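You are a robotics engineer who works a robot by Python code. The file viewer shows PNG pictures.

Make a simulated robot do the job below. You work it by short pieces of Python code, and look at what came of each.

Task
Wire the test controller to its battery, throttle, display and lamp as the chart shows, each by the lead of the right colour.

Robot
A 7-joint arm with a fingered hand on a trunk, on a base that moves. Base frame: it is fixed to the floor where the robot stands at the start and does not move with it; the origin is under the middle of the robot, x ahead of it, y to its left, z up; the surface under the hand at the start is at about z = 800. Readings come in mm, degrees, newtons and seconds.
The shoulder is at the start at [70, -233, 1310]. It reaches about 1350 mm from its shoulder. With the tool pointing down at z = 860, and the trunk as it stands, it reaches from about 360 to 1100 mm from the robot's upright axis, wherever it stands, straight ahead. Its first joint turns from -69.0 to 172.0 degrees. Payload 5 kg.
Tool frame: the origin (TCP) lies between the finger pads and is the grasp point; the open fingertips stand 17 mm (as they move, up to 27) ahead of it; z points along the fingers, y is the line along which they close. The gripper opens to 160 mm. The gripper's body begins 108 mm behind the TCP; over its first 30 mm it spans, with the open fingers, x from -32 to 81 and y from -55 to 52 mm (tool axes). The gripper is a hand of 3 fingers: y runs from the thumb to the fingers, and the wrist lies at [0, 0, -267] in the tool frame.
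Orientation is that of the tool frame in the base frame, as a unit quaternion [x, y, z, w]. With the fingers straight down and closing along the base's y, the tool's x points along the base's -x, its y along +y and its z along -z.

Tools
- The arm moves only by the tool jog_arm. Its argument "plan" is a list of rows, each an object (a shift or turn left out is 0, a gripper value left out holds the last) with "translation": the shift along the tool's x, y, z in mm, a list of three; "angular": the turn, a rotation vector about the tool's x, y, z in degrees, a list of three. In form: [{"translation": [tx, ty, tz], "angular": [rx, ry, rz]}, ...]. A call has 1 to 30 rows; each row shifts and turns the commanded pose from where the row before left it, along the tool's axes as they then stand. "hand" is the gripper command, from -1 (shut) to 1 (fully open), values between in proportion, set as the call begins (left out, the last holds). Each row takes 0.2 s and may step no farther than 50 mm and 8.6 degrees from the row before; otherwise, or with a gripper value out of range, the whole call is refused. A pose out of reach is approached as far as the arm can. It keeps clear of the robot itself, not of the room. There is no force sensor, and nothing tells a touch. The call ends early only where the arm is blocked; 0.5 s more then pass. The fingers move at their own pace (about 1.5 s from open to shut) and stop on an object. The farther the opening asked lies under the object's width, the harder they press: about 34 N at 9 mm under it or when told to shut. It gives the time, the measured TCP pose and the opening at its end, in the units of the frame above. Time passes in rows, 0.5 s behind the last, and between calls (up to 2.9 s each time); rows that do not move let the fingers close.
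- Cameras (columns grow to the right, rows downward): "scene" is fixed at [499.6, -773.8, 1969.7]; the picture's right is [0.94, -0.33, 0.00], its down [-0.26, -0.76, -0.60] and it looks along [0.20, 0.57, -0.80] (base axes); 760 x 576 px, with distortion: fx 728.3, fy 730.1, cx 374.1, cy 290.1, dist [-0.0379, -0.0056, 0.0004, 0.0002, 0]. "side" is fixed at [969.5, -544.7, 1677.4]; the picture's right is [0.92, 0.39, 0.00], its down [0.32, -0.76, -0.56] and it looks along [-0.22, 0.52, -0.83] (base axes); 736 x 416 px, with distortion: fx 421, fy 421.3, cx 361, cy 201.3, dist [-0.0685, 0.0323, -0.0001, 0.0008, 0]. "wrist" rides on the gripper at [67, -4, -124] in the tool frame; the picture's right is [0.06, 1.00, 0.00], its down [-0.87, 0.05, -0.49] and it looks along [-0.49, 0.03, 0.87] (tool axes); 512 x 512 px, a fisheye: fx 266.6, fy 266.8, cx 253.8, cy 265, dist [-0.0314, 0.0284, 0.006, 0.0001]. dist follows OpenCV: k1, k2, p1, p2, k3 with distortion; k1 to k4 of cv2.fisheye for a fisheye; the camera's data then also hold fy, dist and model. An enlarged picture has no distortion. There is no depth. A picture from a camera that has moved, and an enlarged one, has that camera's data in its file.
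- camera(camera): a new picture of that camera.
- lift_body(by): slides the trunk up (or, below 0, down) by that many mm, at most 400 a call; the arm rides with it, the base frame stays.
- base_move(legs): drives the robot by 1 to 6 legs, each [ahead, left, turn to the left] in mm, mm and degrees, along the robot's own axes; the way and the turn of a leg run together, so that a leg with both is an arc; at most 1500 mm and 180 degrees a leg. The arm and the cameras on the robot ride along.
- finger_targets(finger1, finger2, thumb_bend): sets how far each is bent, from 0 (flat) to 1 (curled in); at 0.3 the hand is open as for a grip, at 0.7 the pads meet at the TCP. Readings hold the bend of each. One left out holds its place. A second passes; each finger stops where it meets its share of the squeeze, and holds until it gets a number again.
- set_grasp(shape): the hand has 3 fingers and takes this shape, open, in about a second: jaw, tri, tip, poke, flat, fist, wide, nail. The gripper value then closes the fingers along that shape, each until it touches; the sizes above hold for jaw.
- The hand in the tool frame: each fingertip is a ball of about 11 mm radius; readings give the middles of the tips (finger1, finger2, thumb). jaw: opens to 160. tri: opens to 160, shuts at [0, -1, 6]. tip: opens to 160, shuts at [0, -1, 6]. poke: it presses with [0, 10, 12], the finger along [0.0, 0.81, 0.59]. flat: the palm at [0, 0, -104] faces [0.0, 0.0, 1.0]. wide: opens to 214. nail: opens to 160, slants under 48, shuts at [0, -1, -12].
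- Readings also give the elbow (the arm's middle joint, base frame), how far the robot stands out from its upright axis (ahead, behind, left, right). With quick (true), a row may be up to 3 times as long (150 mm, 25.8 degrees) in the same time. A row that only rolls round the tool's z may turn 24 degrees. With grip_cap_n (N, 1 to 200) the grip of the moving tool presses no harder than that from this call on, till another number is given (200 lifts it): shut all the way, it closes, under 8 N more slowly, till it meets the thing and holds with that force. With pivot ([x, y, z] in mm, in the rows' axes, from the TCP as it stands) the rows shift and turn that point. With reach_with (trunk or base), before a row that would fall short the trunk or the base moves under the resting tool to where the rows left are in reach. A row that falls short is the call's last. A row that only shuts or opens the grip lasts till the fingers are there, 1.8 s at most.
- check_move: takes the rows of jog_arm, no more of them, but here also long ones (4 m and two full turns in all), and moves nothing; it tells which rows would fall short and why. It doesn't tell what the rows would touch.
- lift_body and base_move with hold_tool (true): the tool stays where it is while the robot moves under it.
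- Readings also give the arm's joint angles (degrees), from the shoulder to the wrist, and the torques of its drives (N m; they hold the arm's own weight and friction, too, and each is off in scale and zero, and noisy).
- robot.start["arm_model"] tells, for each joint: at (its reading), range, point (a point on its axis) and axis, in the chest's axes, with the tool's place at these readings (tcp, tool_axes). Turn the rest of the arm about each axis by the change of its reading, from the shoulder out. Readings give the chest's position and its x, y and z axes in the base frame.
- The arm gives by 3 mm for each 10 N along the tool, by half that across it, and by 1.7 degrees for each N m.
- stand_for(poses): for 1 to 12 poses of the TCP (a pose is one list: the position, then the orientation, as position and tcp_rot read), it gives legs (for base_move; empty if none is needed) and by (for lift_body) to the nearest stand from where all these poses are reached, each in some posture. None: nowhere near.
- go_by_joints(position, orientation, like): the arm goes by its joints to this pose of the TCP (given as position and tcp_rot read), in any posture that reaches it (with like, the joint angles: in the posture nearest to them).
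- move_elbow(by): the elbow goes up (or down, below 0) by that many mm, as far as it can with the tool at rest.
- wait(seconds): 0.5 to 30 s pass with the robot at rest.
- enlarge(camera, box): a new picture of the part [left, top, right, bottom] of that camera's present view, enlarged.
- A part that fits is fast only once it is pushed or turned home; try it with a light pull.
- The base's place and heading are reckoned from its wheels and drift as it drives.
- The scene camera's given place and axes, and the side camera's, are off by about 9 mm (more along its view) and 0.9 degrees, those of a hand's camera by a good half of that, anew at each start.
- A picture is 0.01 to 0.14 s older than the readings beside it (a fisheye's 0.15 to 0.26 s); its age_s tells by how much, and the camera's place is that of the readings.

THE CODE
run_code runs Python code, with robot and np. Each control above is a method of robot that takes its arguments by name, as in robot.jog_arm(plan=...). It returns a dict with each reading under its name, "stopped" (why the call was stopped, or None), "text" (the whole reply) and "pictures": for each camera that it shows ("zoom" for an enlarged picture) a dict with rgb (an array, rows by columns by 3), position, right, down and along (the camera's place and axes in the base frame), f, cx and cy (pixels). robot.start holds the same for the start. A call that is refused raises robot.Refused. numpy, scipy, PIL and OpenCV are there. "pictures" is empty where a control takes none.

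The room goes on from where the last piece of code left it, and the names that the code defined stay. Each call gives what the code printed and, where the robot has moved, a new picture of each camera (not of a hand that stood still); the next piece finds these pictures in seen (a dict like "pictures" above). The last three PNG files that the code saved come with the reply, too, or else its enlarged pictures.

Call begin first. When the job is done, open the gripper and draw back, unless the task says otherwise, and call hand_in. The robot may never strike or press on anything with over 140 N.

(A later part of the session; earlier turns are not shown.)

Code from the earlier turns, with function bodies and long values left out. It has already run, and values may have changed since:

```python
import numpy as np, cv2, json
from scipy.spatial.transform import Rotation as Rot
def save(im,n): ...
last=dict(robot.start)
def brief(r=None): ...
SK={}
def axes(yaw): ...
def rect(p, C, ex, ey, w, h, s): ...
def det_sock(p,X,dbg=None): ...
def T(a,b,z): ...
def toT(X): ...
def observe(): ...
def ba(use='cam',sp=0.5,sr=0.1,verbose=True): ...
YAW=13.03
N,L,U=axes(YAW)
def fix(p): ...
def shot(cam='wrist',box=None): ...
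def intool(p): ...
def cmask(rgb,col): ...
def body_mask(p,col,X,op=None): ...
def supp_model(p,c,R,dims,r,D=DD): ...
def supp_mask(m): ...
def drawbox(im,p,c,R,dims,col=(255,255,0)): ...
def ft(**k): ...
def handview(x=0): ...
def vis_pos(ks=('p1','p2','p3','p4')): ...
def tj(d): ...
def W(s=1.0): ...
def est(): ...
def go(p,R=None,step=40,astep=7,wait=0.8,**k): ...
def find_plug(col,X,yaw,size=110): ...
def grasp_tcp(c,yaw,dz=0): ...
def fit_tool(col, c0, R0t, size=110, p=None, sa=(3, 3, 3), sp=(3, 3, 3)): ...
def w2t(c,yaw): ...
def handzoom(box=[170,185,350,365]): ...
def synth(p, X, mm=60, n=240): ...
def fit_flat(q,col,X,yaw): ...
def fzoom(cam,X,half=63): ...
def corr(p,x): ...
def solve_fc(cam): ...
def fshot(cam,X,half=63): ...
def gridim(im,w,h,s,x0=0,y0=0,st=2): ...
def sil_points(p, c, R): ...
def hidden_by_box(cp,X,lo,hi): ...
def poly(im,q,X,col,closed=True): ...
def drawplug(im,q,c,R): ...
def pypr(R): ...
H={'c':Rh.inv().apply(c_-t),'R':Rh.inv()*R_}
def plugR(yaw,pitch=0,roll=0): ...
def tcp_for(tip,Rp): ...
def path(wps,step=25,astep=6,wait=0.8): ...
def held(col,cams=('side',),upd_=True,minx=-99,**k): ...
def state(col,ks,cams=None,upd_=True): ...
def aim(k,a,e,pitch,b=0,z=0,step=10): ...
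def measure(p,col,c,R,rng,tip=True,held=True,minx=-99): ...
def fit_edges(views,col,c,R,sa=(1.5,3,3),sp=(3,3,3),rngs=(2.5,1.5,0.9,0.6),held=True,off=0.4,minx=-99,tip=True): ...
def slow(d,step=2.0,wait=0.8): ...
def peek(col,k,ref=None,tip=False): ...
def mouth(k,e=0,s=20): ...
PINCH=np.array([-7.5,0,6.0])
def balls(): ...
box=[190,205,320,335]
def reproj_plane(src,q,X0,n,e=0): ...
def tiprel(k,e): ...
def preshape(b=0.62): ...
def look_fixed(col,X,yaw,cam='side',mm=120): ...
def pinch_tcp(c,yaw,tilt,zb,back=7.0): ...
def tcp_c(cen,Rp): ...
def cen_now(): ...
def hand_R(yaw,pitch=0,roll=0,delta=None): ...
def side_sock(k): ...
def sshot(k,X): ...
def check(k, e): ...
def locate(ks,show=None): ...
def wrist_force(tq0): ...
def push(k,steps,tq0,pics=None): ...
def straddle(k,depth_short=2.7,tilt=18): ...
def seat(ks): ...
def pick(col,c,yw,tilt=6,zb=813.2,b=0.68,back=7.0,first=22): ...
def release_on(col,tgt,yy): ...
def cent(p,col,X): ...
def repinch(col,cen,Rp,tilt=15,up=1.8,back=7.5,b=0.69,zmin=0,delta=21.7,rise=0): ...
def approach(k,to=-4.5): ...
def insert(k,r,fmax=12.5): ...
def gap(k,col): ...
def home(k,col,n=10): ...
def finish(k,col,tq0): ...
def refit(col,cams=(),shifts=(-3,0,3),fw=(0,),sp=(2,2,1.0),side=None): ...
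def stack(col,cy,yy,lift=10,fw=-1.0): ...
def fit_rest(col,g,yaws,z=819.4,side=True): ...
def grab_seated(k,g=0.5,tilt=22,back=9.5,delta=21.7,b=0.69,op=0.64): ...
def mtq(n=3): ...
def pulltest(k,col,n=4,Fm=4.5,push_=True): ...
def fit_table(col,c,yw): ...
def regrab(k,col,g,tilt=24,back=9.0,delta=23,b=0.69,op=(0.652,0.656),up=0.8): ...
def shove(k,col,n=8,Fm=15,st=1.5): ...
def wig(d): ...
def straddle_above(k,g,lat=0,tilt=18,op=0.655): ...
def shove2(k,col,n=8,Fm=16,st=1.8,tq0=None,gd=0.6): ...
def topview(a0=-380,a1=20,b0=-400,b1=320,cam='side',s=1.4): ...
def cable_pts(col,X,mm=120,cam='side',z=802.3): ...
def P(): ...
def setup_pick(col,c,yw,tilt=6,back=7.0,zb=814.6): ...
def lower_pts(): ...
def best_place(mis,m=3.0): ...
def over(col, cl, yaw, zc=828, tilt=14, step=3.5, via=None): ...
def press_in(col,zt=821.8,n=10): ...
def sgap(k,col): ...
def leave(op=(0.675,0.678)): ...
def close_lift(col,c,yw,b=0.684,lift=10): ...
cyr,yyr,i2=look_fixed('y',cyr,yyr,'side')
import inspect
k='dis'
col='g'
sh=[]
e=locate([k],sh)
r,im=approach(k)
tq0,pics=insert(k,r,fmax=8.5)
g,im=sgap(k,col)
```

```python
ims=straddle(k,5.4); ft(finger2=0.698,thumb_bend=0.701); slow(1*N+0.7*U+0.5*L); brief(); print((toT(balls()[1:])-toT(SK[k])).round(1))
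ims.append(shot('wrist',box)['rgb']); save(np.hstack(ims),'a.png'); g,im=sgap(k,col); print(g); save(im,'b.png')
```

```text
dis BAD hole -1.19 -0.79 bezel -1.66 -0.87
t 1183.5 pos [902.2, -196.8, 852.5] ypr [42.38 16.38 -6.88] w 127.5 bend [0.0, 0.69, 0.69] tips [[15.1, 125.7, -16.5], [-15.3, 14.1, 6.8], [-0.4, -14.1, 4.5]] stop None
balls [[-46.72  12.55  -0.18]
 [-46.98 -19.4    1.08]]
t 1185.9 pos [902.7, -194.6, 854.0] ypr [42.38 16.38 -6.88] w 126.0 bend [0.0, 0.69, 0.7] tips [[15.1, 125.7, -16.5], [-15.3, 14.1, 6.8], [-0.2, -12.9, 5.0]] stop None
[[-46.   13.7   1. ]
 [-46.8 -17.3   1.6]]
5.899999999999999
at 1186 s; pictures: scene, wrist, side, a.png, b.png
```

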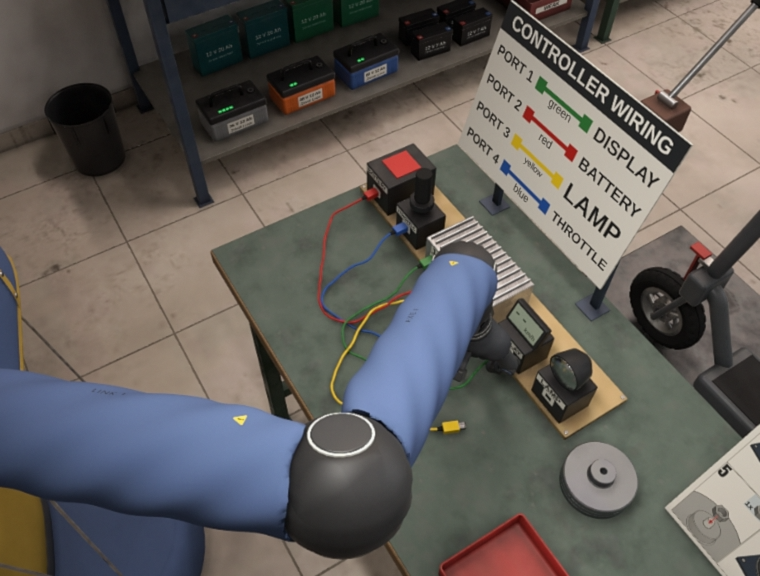

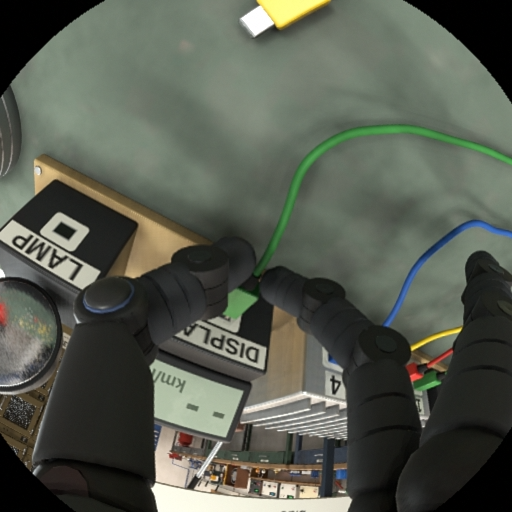

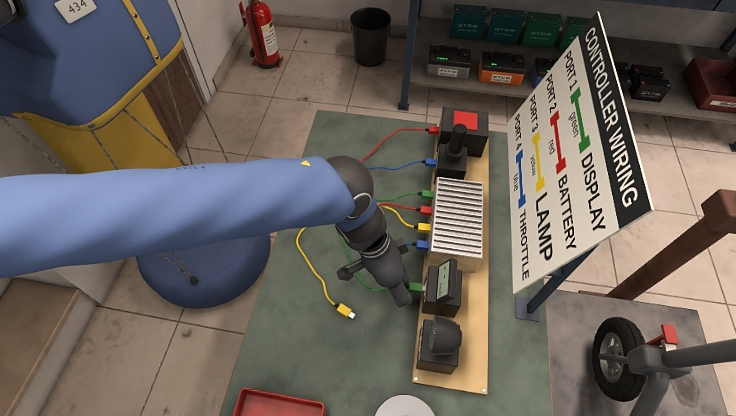

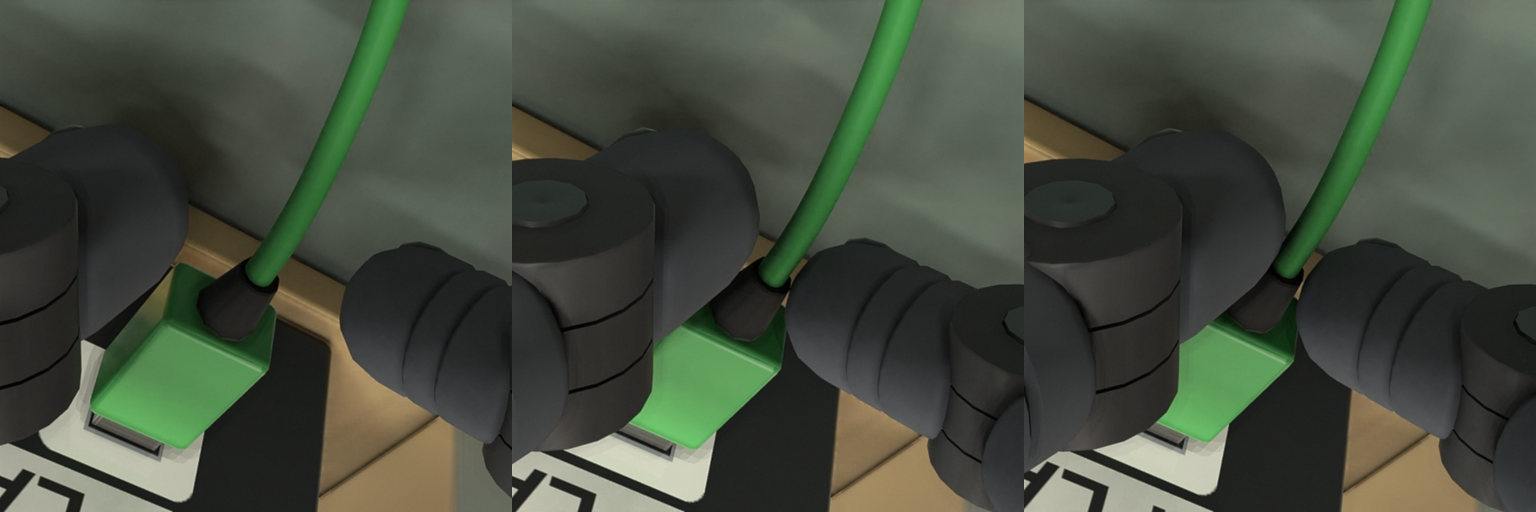

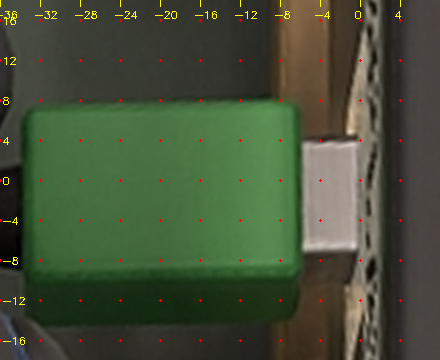

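```python
tq0,ims=shove2(k,col,n=9); save(np.hstack(ims[-3:]),'a.png'); save(shot('wrist',box)['rgb'],'b.png')
```

```text
push 0 F 0.8 gap 5.90 [[-43.9, 14.7, 0.5], [-44.7, -16.3, 1.1]] [-0.19 -0.12  0.22]
push 1 F 3.0 gap 5.80 [[-42.1, 13.2, 2.1], [-43.3, -16.4, 1.8]] [ 0.74 -0.34  0.03]
push 2 F 4.7 gap 5.80 [[-42.0, 12.0, 2.1], [-43.1, -17.6, 1.8]] [ 1.02 -0.74 -0.06]
push 3 F 8.2 gap 5.60 [[-40.6, 13.8, 1.4], [-40.9, -17.0, 1.5]] [ 1.92 -1.1  -0.23]
push 4 F 10.0 gap 5.00 [[-39.5, 14.4, 1.5], [-41.0, -15.2, 0.1]] [ 1.93 -1.9   0.11]
push 5 F 13.8 gap 4.30 [[-38.3, 16.3, 0.1], [-40.1, -14.6, -0.2]] [ 2.86 -2.38  0.01]
push 6 F 8.6 gap 0.30 [[-35.6, 14.7, 2.5], [-36.3, -15.2, 3.2]] [ 2.03 -1.14 -0.03]
push 7 F 12.2 gap 0.30 [[-35.5, 16.0, 2.0], [-34.5, -17.7, 1.6]] [ 2.6  -2.01  0.09]
at 1197 s; pictures: scene, wrist, side, a.png, b.png
```

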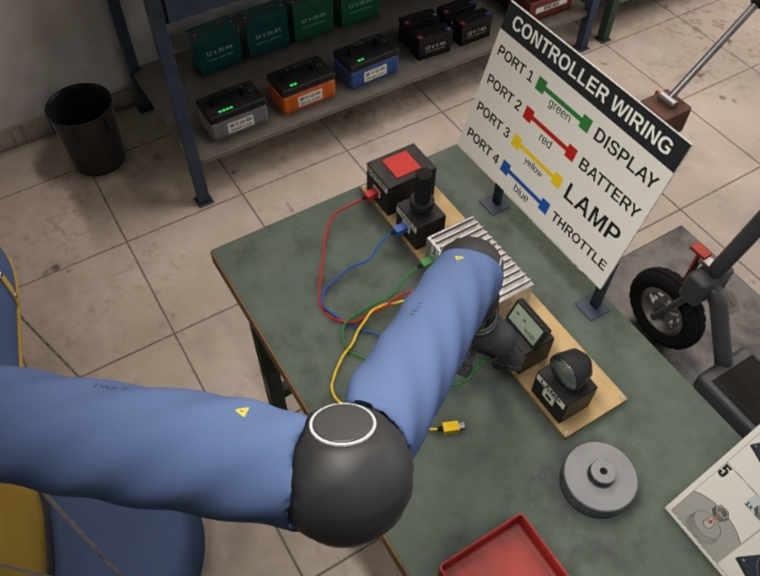

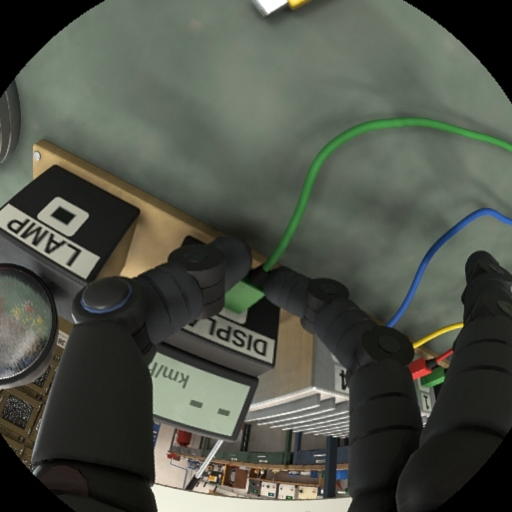

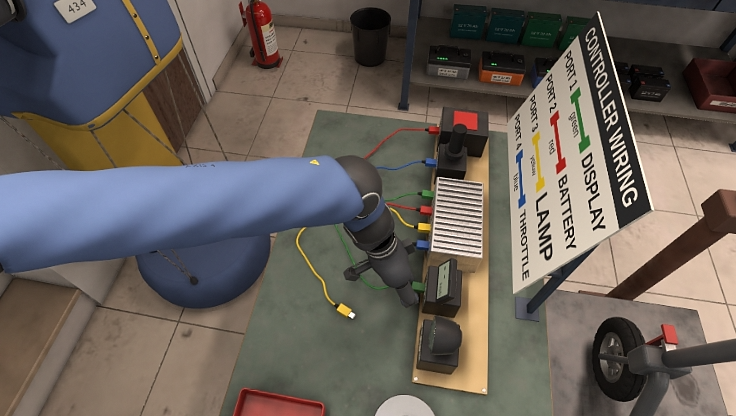

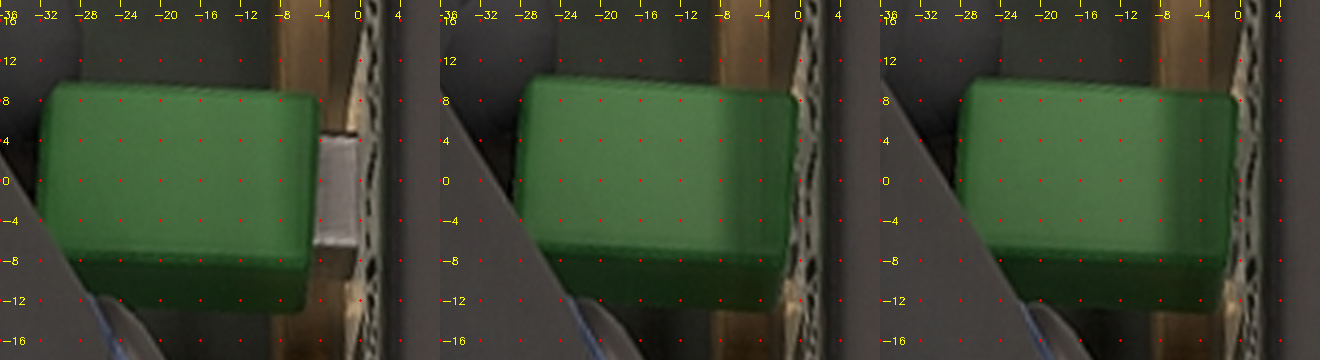

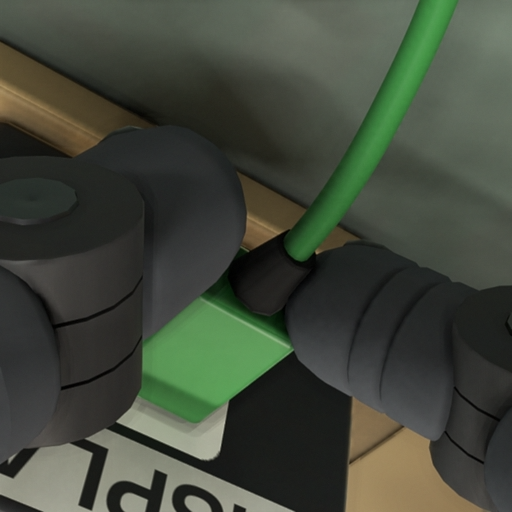

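```python
ims=[]
for d in (-1.2*L-0.5*U,-1.0*L+0.5*N):
    slow(d,1.2,0.6); tq=np.array(last['joint torques']); g,im=sgap(k,col); ims.append(im); print(g,np.hypot(*(tq[4:6]-tq0[4:6]))/0.27,(tq-tq0)[4:])
save(np.hstack(ims),'a.png')
```

```text
0.10000000000000142 11.419681347789352 [ 2.44 -1.89  0.27]
-0.10000000000000142 12.539717422316583 [ 2.75 -1.97  0.15]
at 1199 s; pictures: scene, wrist, side, a.png
```

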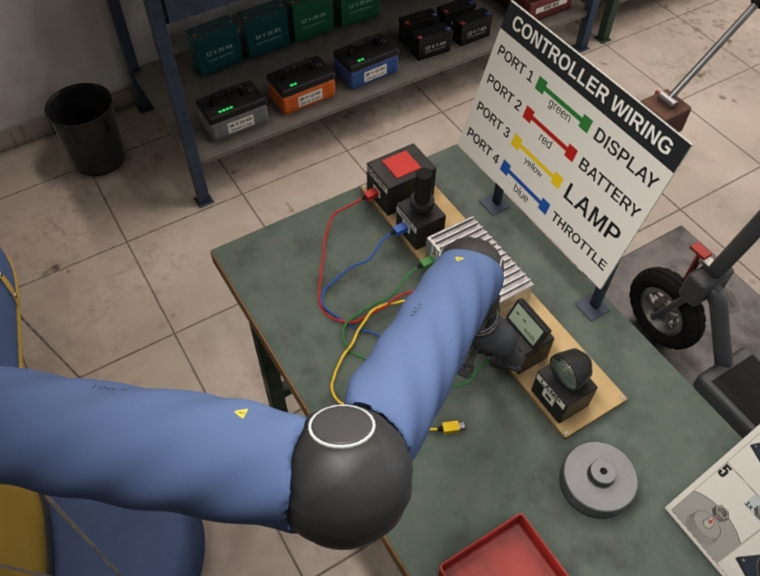

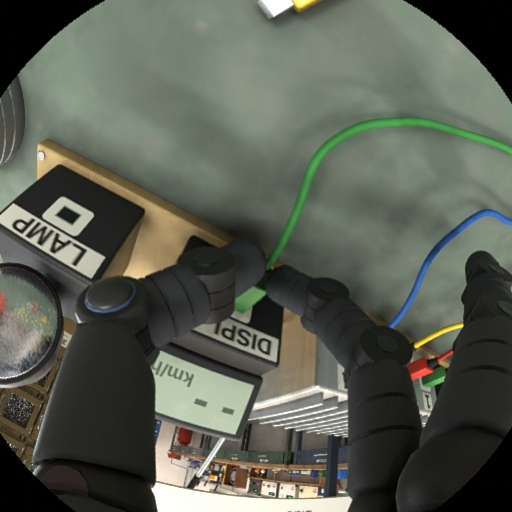

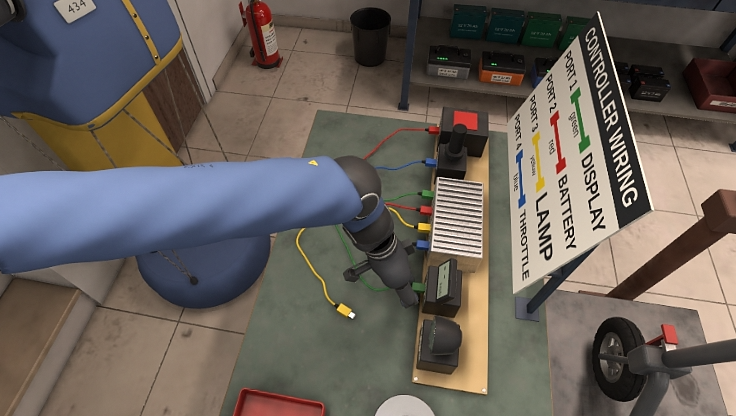

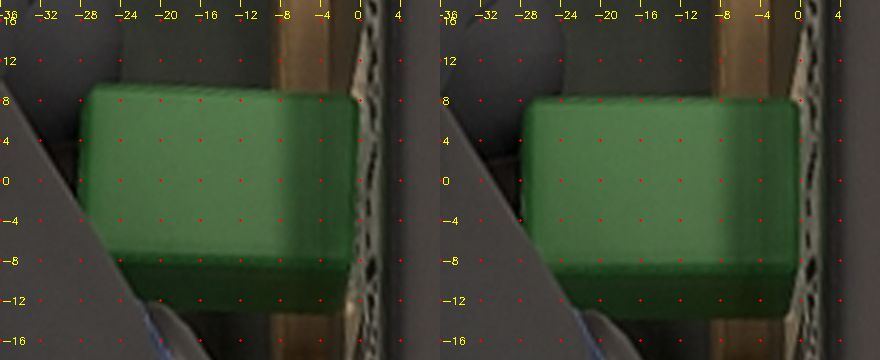

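```python
leave(op=(0.665,0.668)); g,im=sgap(k,col); print('gap',g); save(im,'a.png')
print(cyr,yyr); print(look_fixed('y',cyr,yyr,'side')[:2]); save(topview(),'b.png')
```

```text
t 1201.5 pos [911.5, -193.6, 853.5] ypr [42.52 16.24 -7.22] w 133.0 bend [0.0, 0.66, 0.66] tips [[15.1, 125.7, -16.5], [-15.2, 19.2, 7.2], [0.8, -21.1, 5.7]] stop None
gap 0.10000000000000142
[ 810.45 -271.52  806.3 ] 0.33555048321492764
side T [-162.56 -230.35  806.3 ] yaw -10.352586034260534 res 0.5935898679551554
(array([ 809.15, -272.02,  806.3 ]), np.float64(-10.352586034260534))
at 1206 s; pictures: scene, wrist, side, a.png, b.png
```

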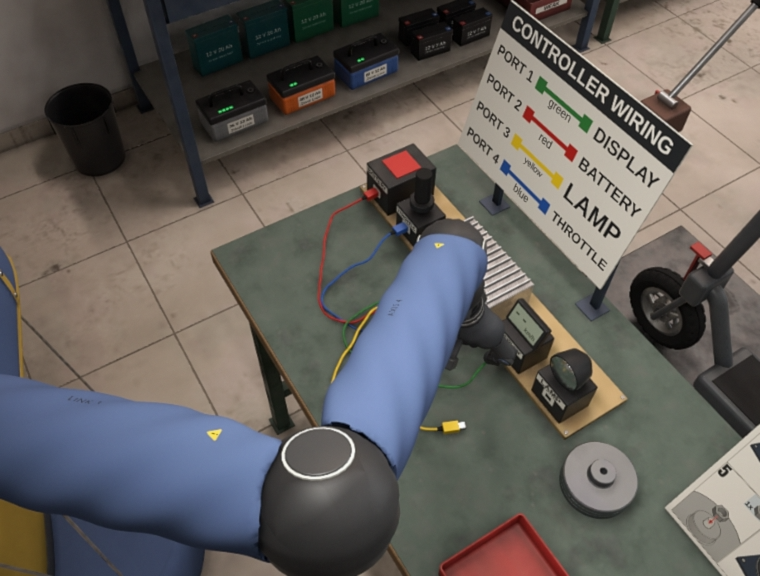

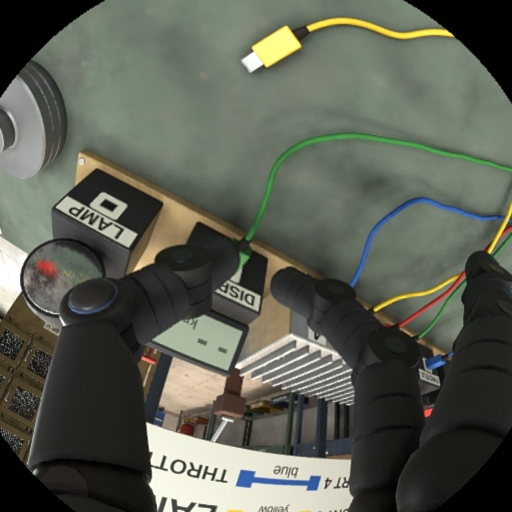

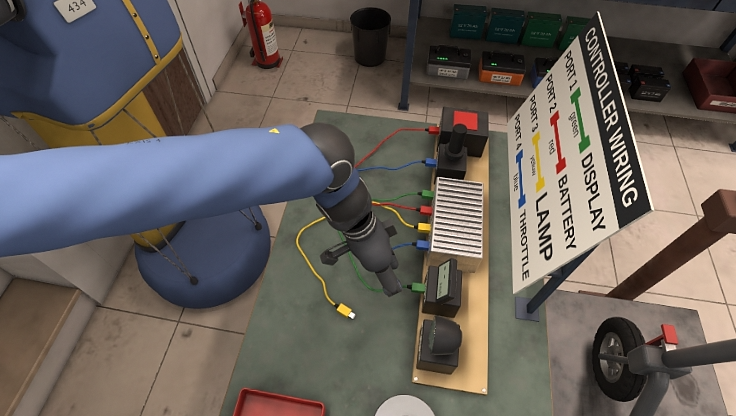

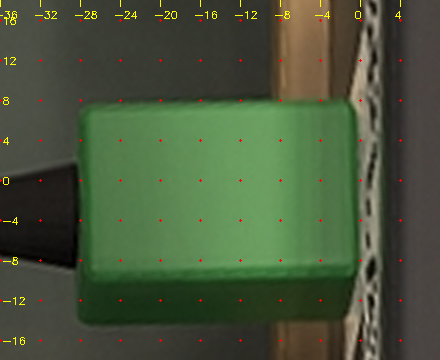

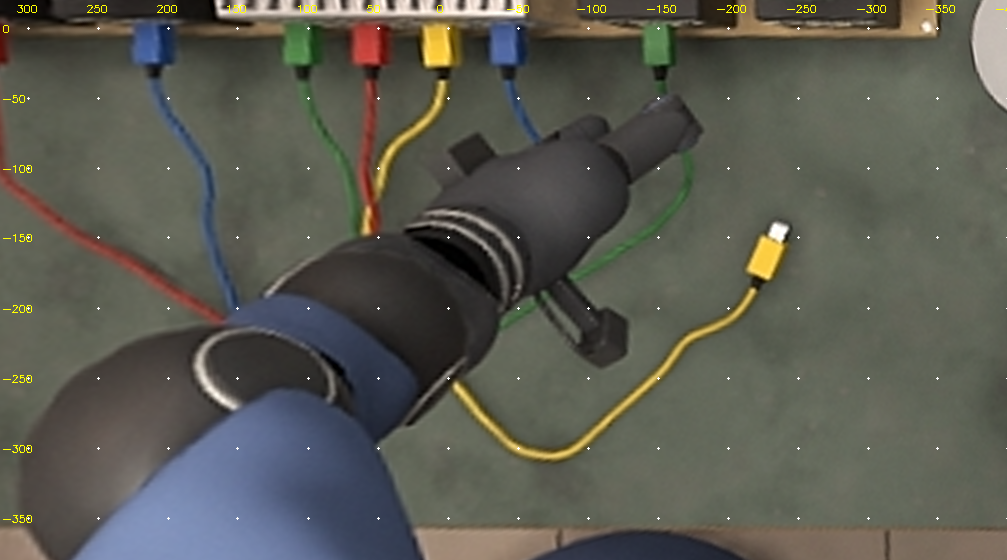

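```python
col='y'; k='lam'
c,yw=look_fixed('y',cyr,yyr,'side')[:2]
p,R=pinch_tcp(c,yw,6,850)
ft(finger2=0.63,thumb_bend=0.63)
path([(p+[0,0,50],R),(p,R)],step=15,astep=5)
c,yw,im=fit_table(col,c,yw); print(toT(c),yw); save(im,'a.png'); brief(); print(toT(balls()))
print(PINCH)
```

```text
side T [-162.59 -230.35  806.3 ] yaw -10.268147521942195 res 0.5630227331076044
edges [-161.64 -228.77  806.53] [-10.76   0.48  -0.17] res 0.28
[-161.64 -228.77  806.3 ] -10.761642944303631
t 1210.0 pos [794.2, -271.6, 853.1] ypr [12.69  6.16 -0.69] w 139.0 bend [0.0, 0.63, 0.63] tips [[15.1, 125.7, -16.5], [-15.0, 24.3, 7.0], [0.3, -26.0, 4.9]] stop None
[[-193.09 -100.    866.51]
 [-161.3  -201.84  847.57]
 [-177.06 -252.03  848.6 ]]
[-7.5  0.   6. ]
at 1210 s; pictures: scene, wrist, side, a.png
```

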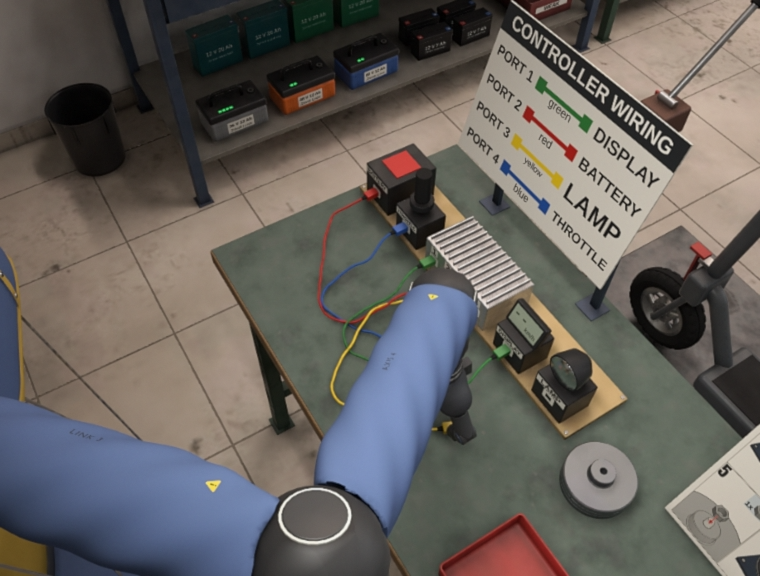

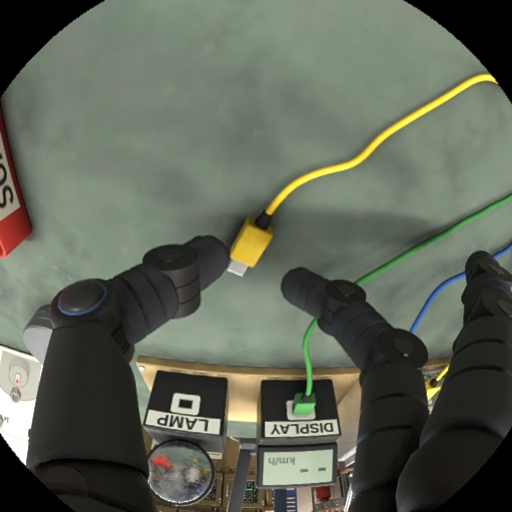

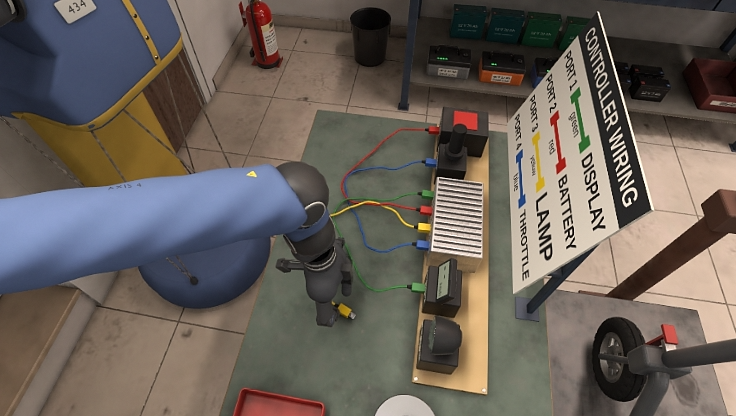

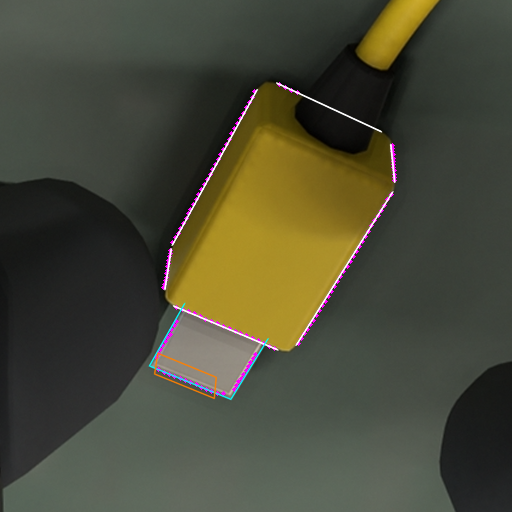

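```python
c,yw,im=setup_pick(col,c,yw,zb=814.1)
c2,R2=close_lift(col,c,yw,lift=8)
```

```text
edges [-162.11 -228.91  806.47] [-10.83   0.26  -0.15] res 0.28
edges [-161.67 -229.52  806.31] [-10.84  -0.04  -0.09] res 0.19
balls [[-7.3, 21.9, 9.8], [-6.3, -20.2, 9.5]] [816.08 815.84] [56.01, -8.69, 14.23, -3.85, 0.7, -0.06, -0.03] [0.0, 0.66, 0.66]
t 1219.1 pos [794.7, -270.1, 819.9] ypr [11.77  6.39 -0.66] w 129.1 bend [0.0, 0.67, 0.67] tips [[15.1, 125.7, -16.5], [-15.0, 16.0, 7.0], [-0.6, -15.3, 3.2]] stop None
[814.81 817.36]
t 1221.0 pos [796.3, -269.9, 827.6] ypr [11.77  6.5  -0.67] w 129.1 bend [0.0, 0.67, 0.67] tips [[15.1, 125.7, -16.5], [-15.0, 16.0, 7.0], [-0.6, -15.3, 3.2]] stop None
held: cen [-161.01 -227.35  815.24] ypr [-16.7   -0.47  -4.77] in tool [-12.1   -1.29  13.88] n 44 res 0.38
at 1221 s; pictures: scene, wrist, side, a.png, b.png
```

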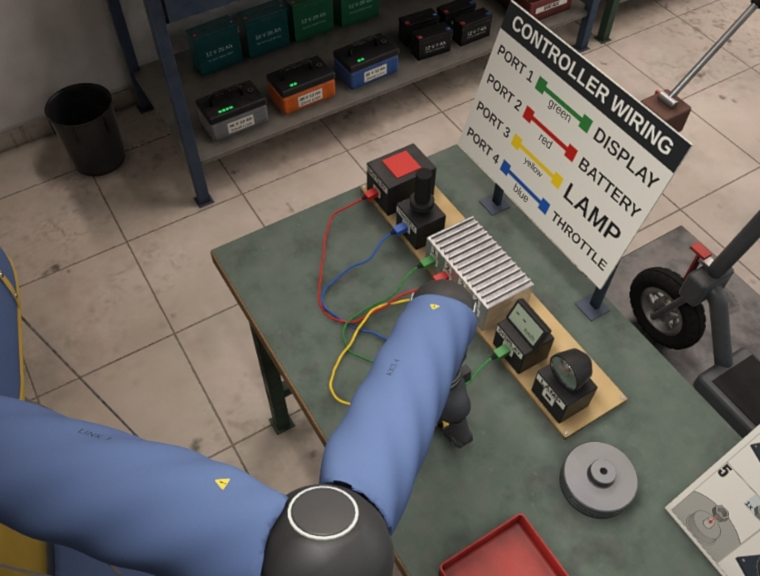

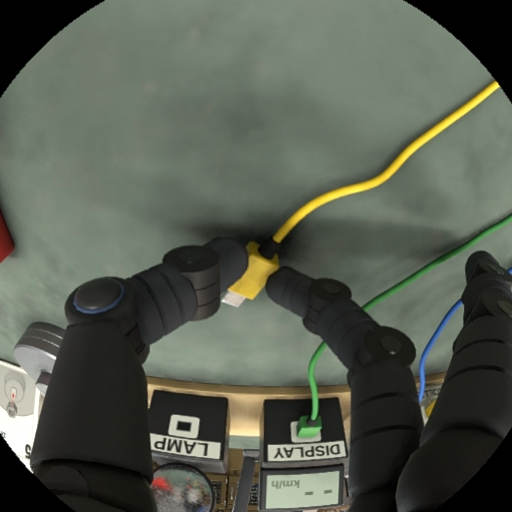

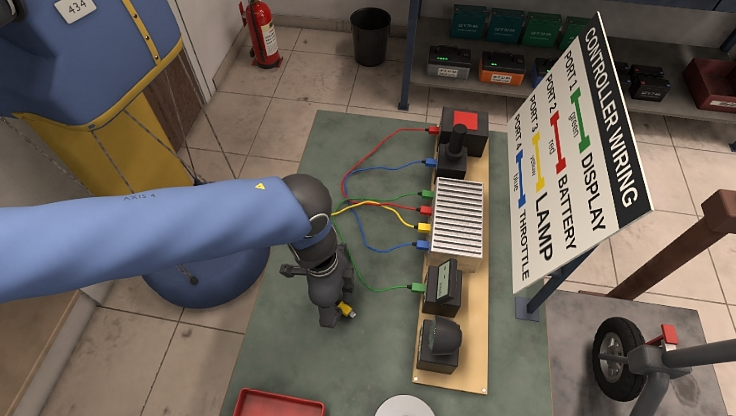

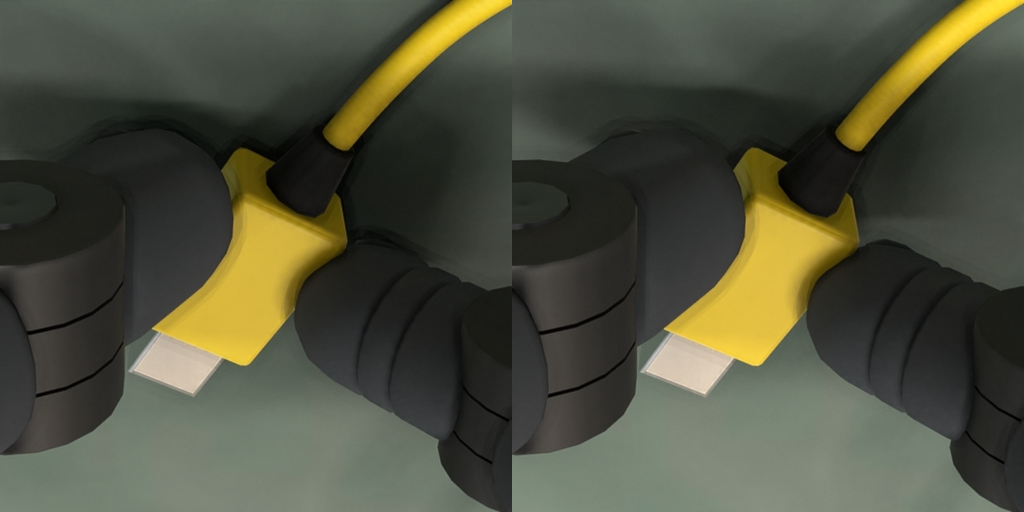

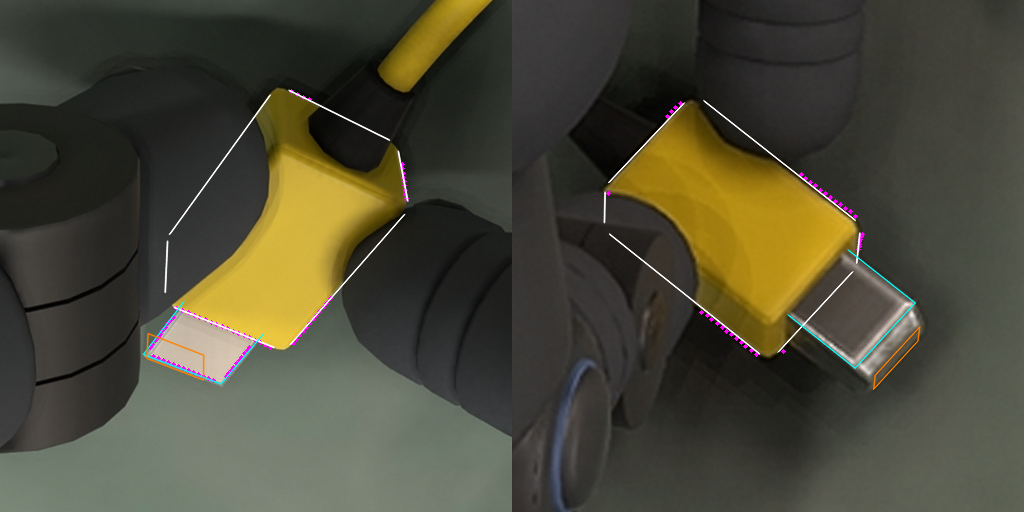

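```python
def pR(y,p=0,r=0): return Rot.from_euler('ZYX',[y,-p,r],degrees=True)
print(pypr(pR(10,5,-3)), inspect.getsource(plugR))
path([tcp_c(T(-135,-250,815),pR(-8,0,-4)), tcp_c(T(-105,-270,815),pR(3,0,-4))],step=4,astep=1.6)
c_,R_,im=refit(col,(),shifts=(0,)); brief(); save(im,'a.png')
```

```text
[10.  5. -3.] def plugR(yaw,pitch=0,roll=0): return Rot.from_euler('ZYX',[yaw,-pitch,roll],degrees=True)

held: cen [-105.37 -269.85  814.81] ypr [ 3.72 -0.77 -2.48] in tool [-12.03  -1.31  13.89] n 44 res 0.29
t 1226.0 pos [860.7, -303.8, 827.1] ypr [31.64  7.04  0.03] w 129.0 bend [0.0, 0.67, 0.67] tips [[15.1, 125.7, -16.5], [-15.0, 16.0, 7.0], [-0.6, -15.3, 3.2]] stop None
at 1226 s; pictures: scene, wrist, side, a.png
```

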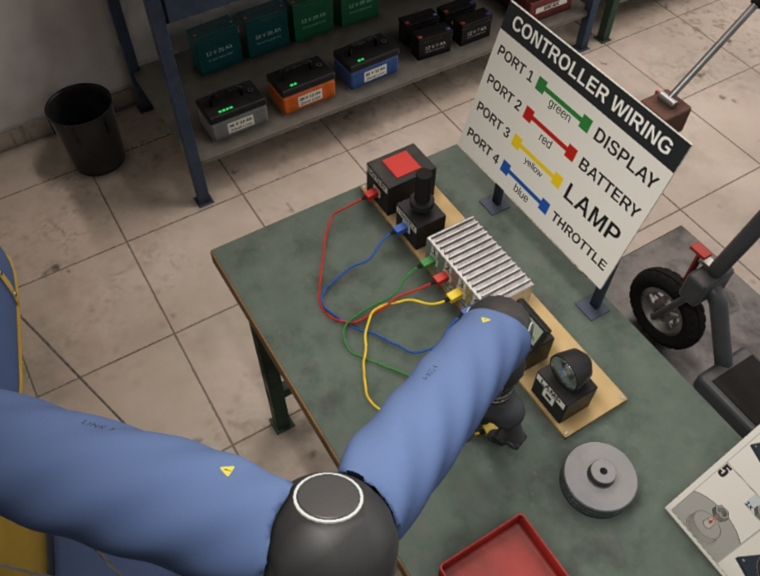

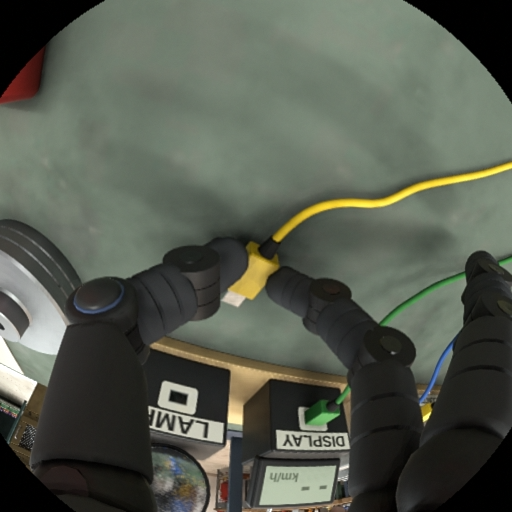

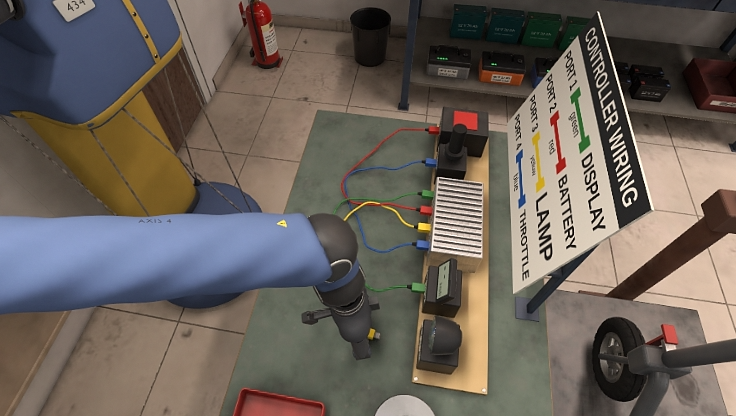

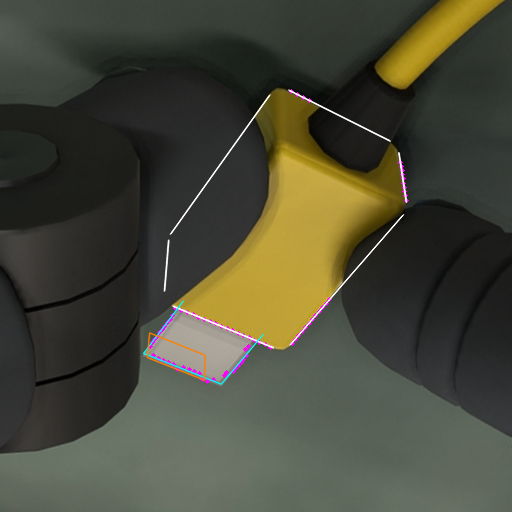

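```python
path([tcp_c(T(-80,-280,816),pR(9,3,-2)), tcp_c(T(-55,-284,818),pR(YAW,7,-1))],step=4,astep=1.6)
c_,R_,im=refit(col,('side',),shifts=(0,)); brief(); print(toT(balls())); save(im,'a.png'); save(topview(),'b.png')
```

```text
held: cen [ -54.78 -284.99  819.18] ypr [12.62  8.24 -2.55] in tool [-11.64  -1.36  13.54] n 44 res 0.41
t 1230.0 pos [913.5, -309.4, 829.3] ypr [41.32 14.55 -2.8 ] w 129.0 bend [0.0, 0.67, 0.67] tips [[15.1, 125.7, -16.5], [-15.0, 16.0, 7.0], [-0.6, -15.3, 3.2]] stop None
[[-143.69 -187.06  835.53]
 [ -61.54 -268.58  825.53]
 [ -60.26 -303.18  827.07]]
at 1230 s; pictures: scene, wrist, side, a.png, b.png
```

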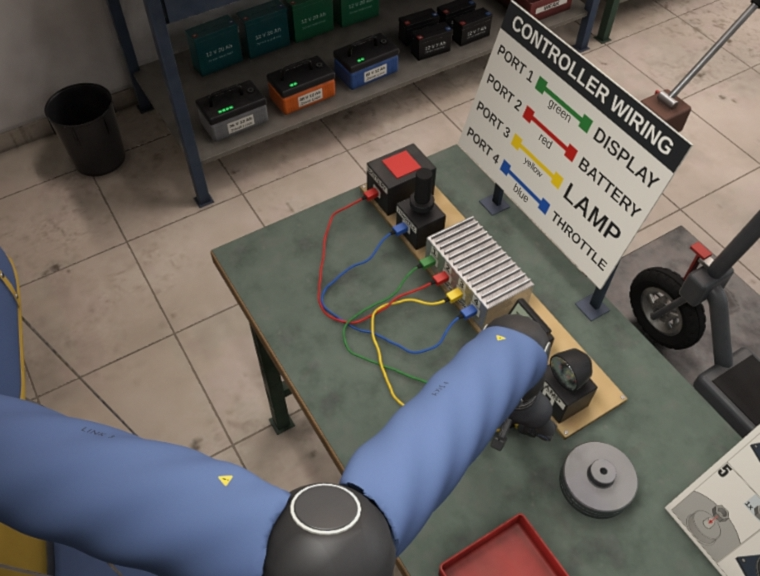

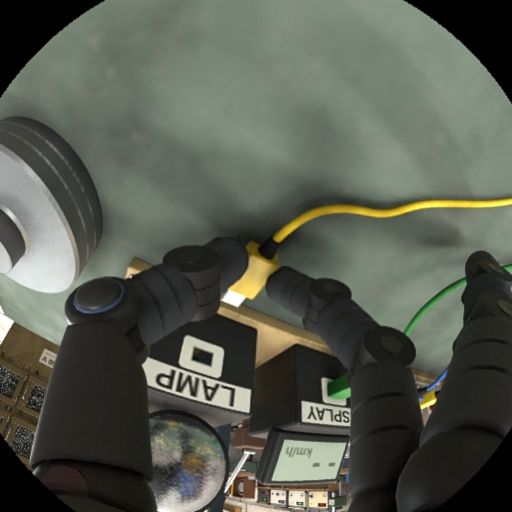

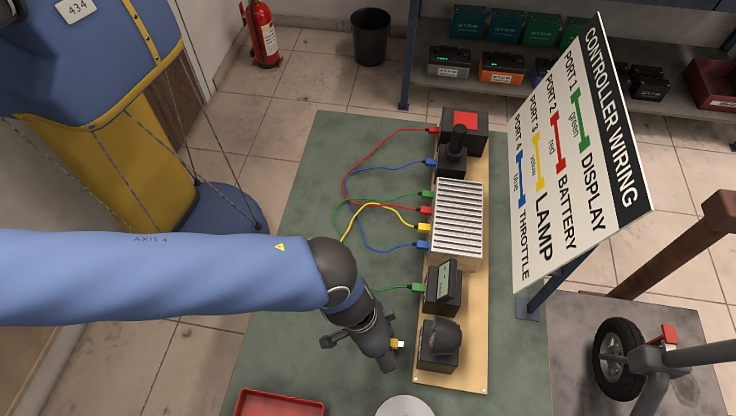

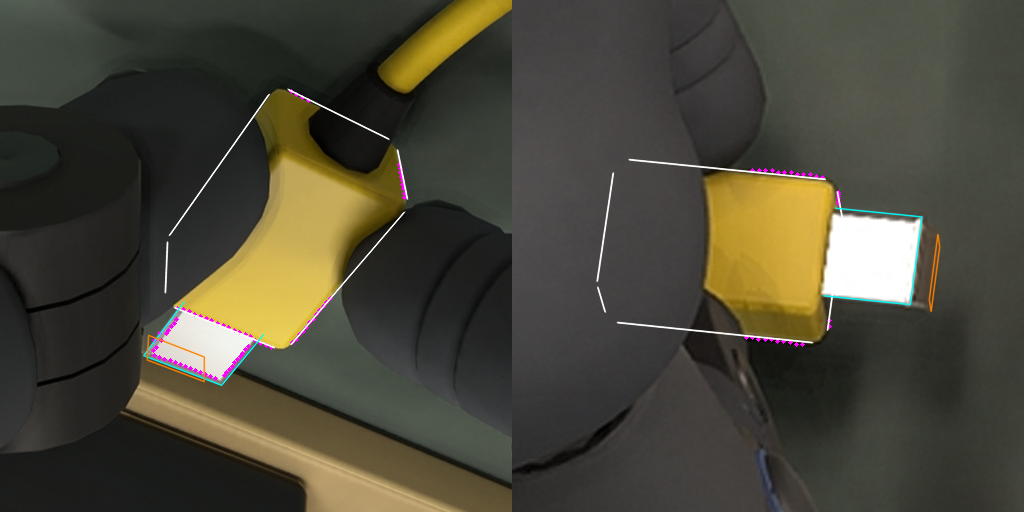

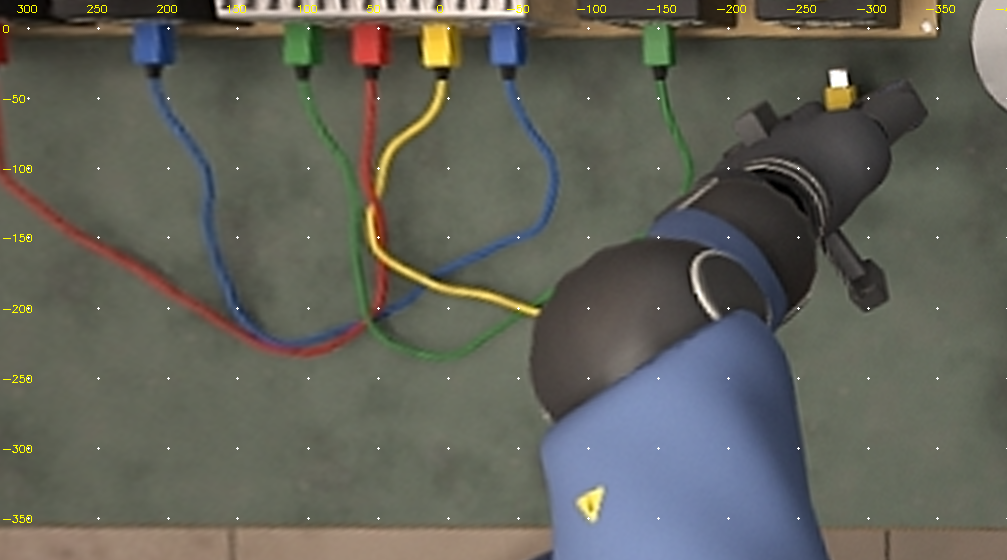

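```python
e=locate([k]); print(e)
path([tcp_c(T(-36,-282,817),pR(YAW,8,-1))],step=3,astep=1.5)
e=locate([k]); print(e)
c_,R_,im=refit(col,('side',),shifts=(0,)); brief(); print(toT(balls())); save(im,'a.png')
p=fshot('side',T(-15,-282,815)); save(gridim(rect(p,T(-20,-282,816),N,L,60,50,10),60,50,10,-20,-282,5),'b.png')
```

```text
lam ok hole -0.74 -0.79 bezel -0.70 -0.88
[ 0.06 -0.76 -0.72]
   lam ok hole -2.03 0.35 bezel -2.29 0.20
[ 1.03 -1.56 -0.  ]
held: cen [ -36.46 -280.38  815.21] ypr [10.04  7.13 -3.15] in tool [-11.98  -1.41  14.17] n 33 res 0.55
t 1232.8 pos [930.6, -301.2, 825.2] ypr [41.89 15.2  -1.15] w 128.5 bend [0.0, 0.67, 0.67] tips [[15.1, 125.7, -16.5], [-15.0, 16.0, 7.0], [-0.6, -15.3, 3.2]] stop None
[[-127.36 -184.63  835.23]
 [ -43.94 -264.46  822.58]
 [ -42.09 -299.07  823.08]]
at 1233 s; pictures: scene, wrist, side, a.png, b.png
```

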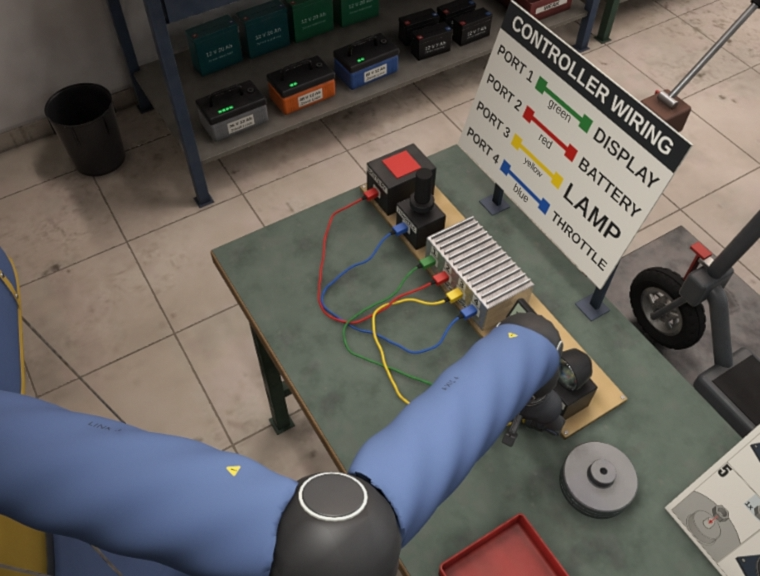

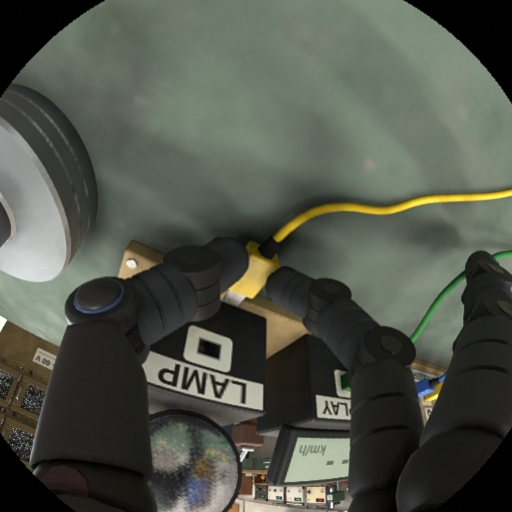

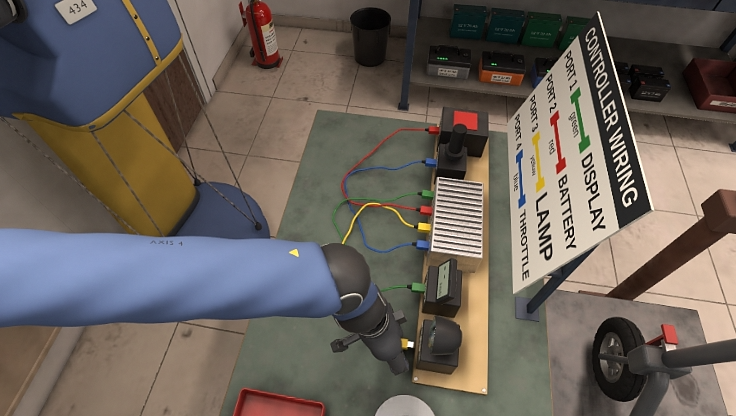

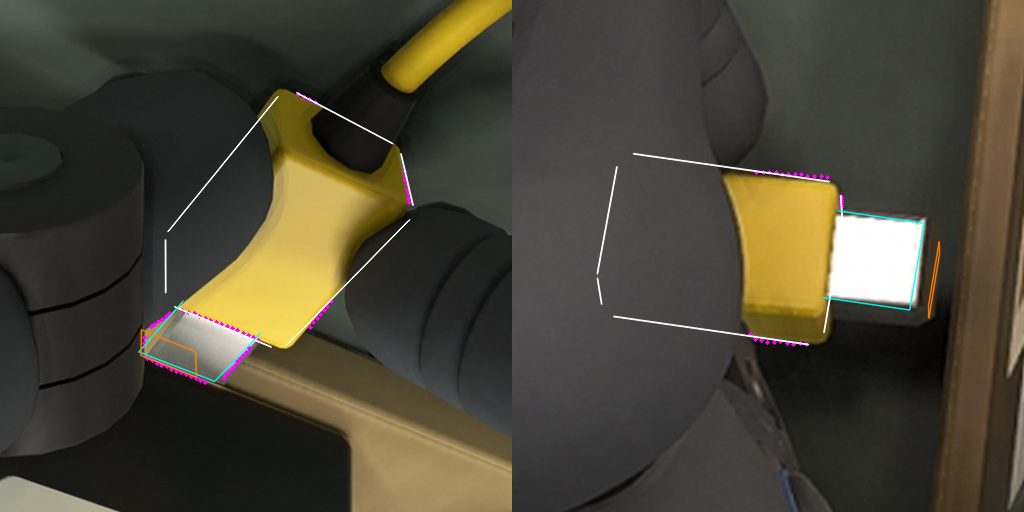

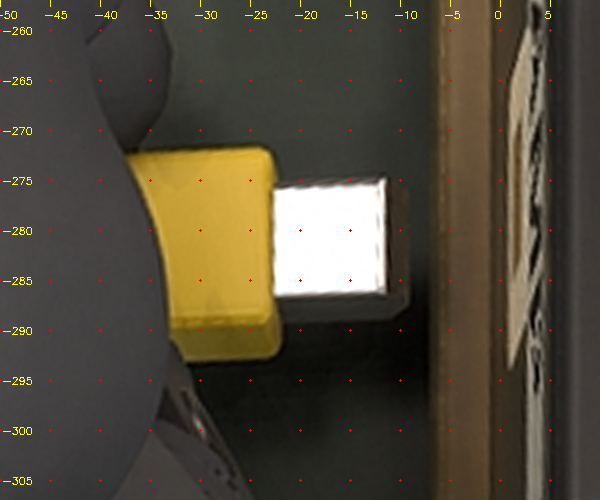

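```python
tq0=mtq(2); slow(7.3*N+0.8*U,1.5); print(np.array(last['joint torques'])-tq0)
ims=[]
def ledgepic():
    p=fshot('side',T(-15,-282,815)); return gridim(rect(p,T(-20,-282,816),N,L,60,50,10),60,50,10,-20,-282,5)
ims.append(ledgepic()); t,Rh=est(); print(toT(t+Rh.apply(H['c'])))
slow(-2.2*U,1); print(np.array(last['joint torques'])-tq0); t,Rh=est(); print(toT(t+Rh.apply(H['c'])))
ims.append(ledgepic()); save(np.hstack(ims),'b.png'); save(shot('wrist',box)['rgb'],'a.png')
```

```text
[ 0.64  1.27 -1.09  0.29 -0.36 -0.03  0.08]
[ -28.84 -280.35  817.61]
[ 0.24 -0.03 -0.09  0.54 -0.07  0.    0.06]
[ -29.28 -280.17  815.56]
at 1238 s; pictures: scene, wrist, side, b.png, a.png
```

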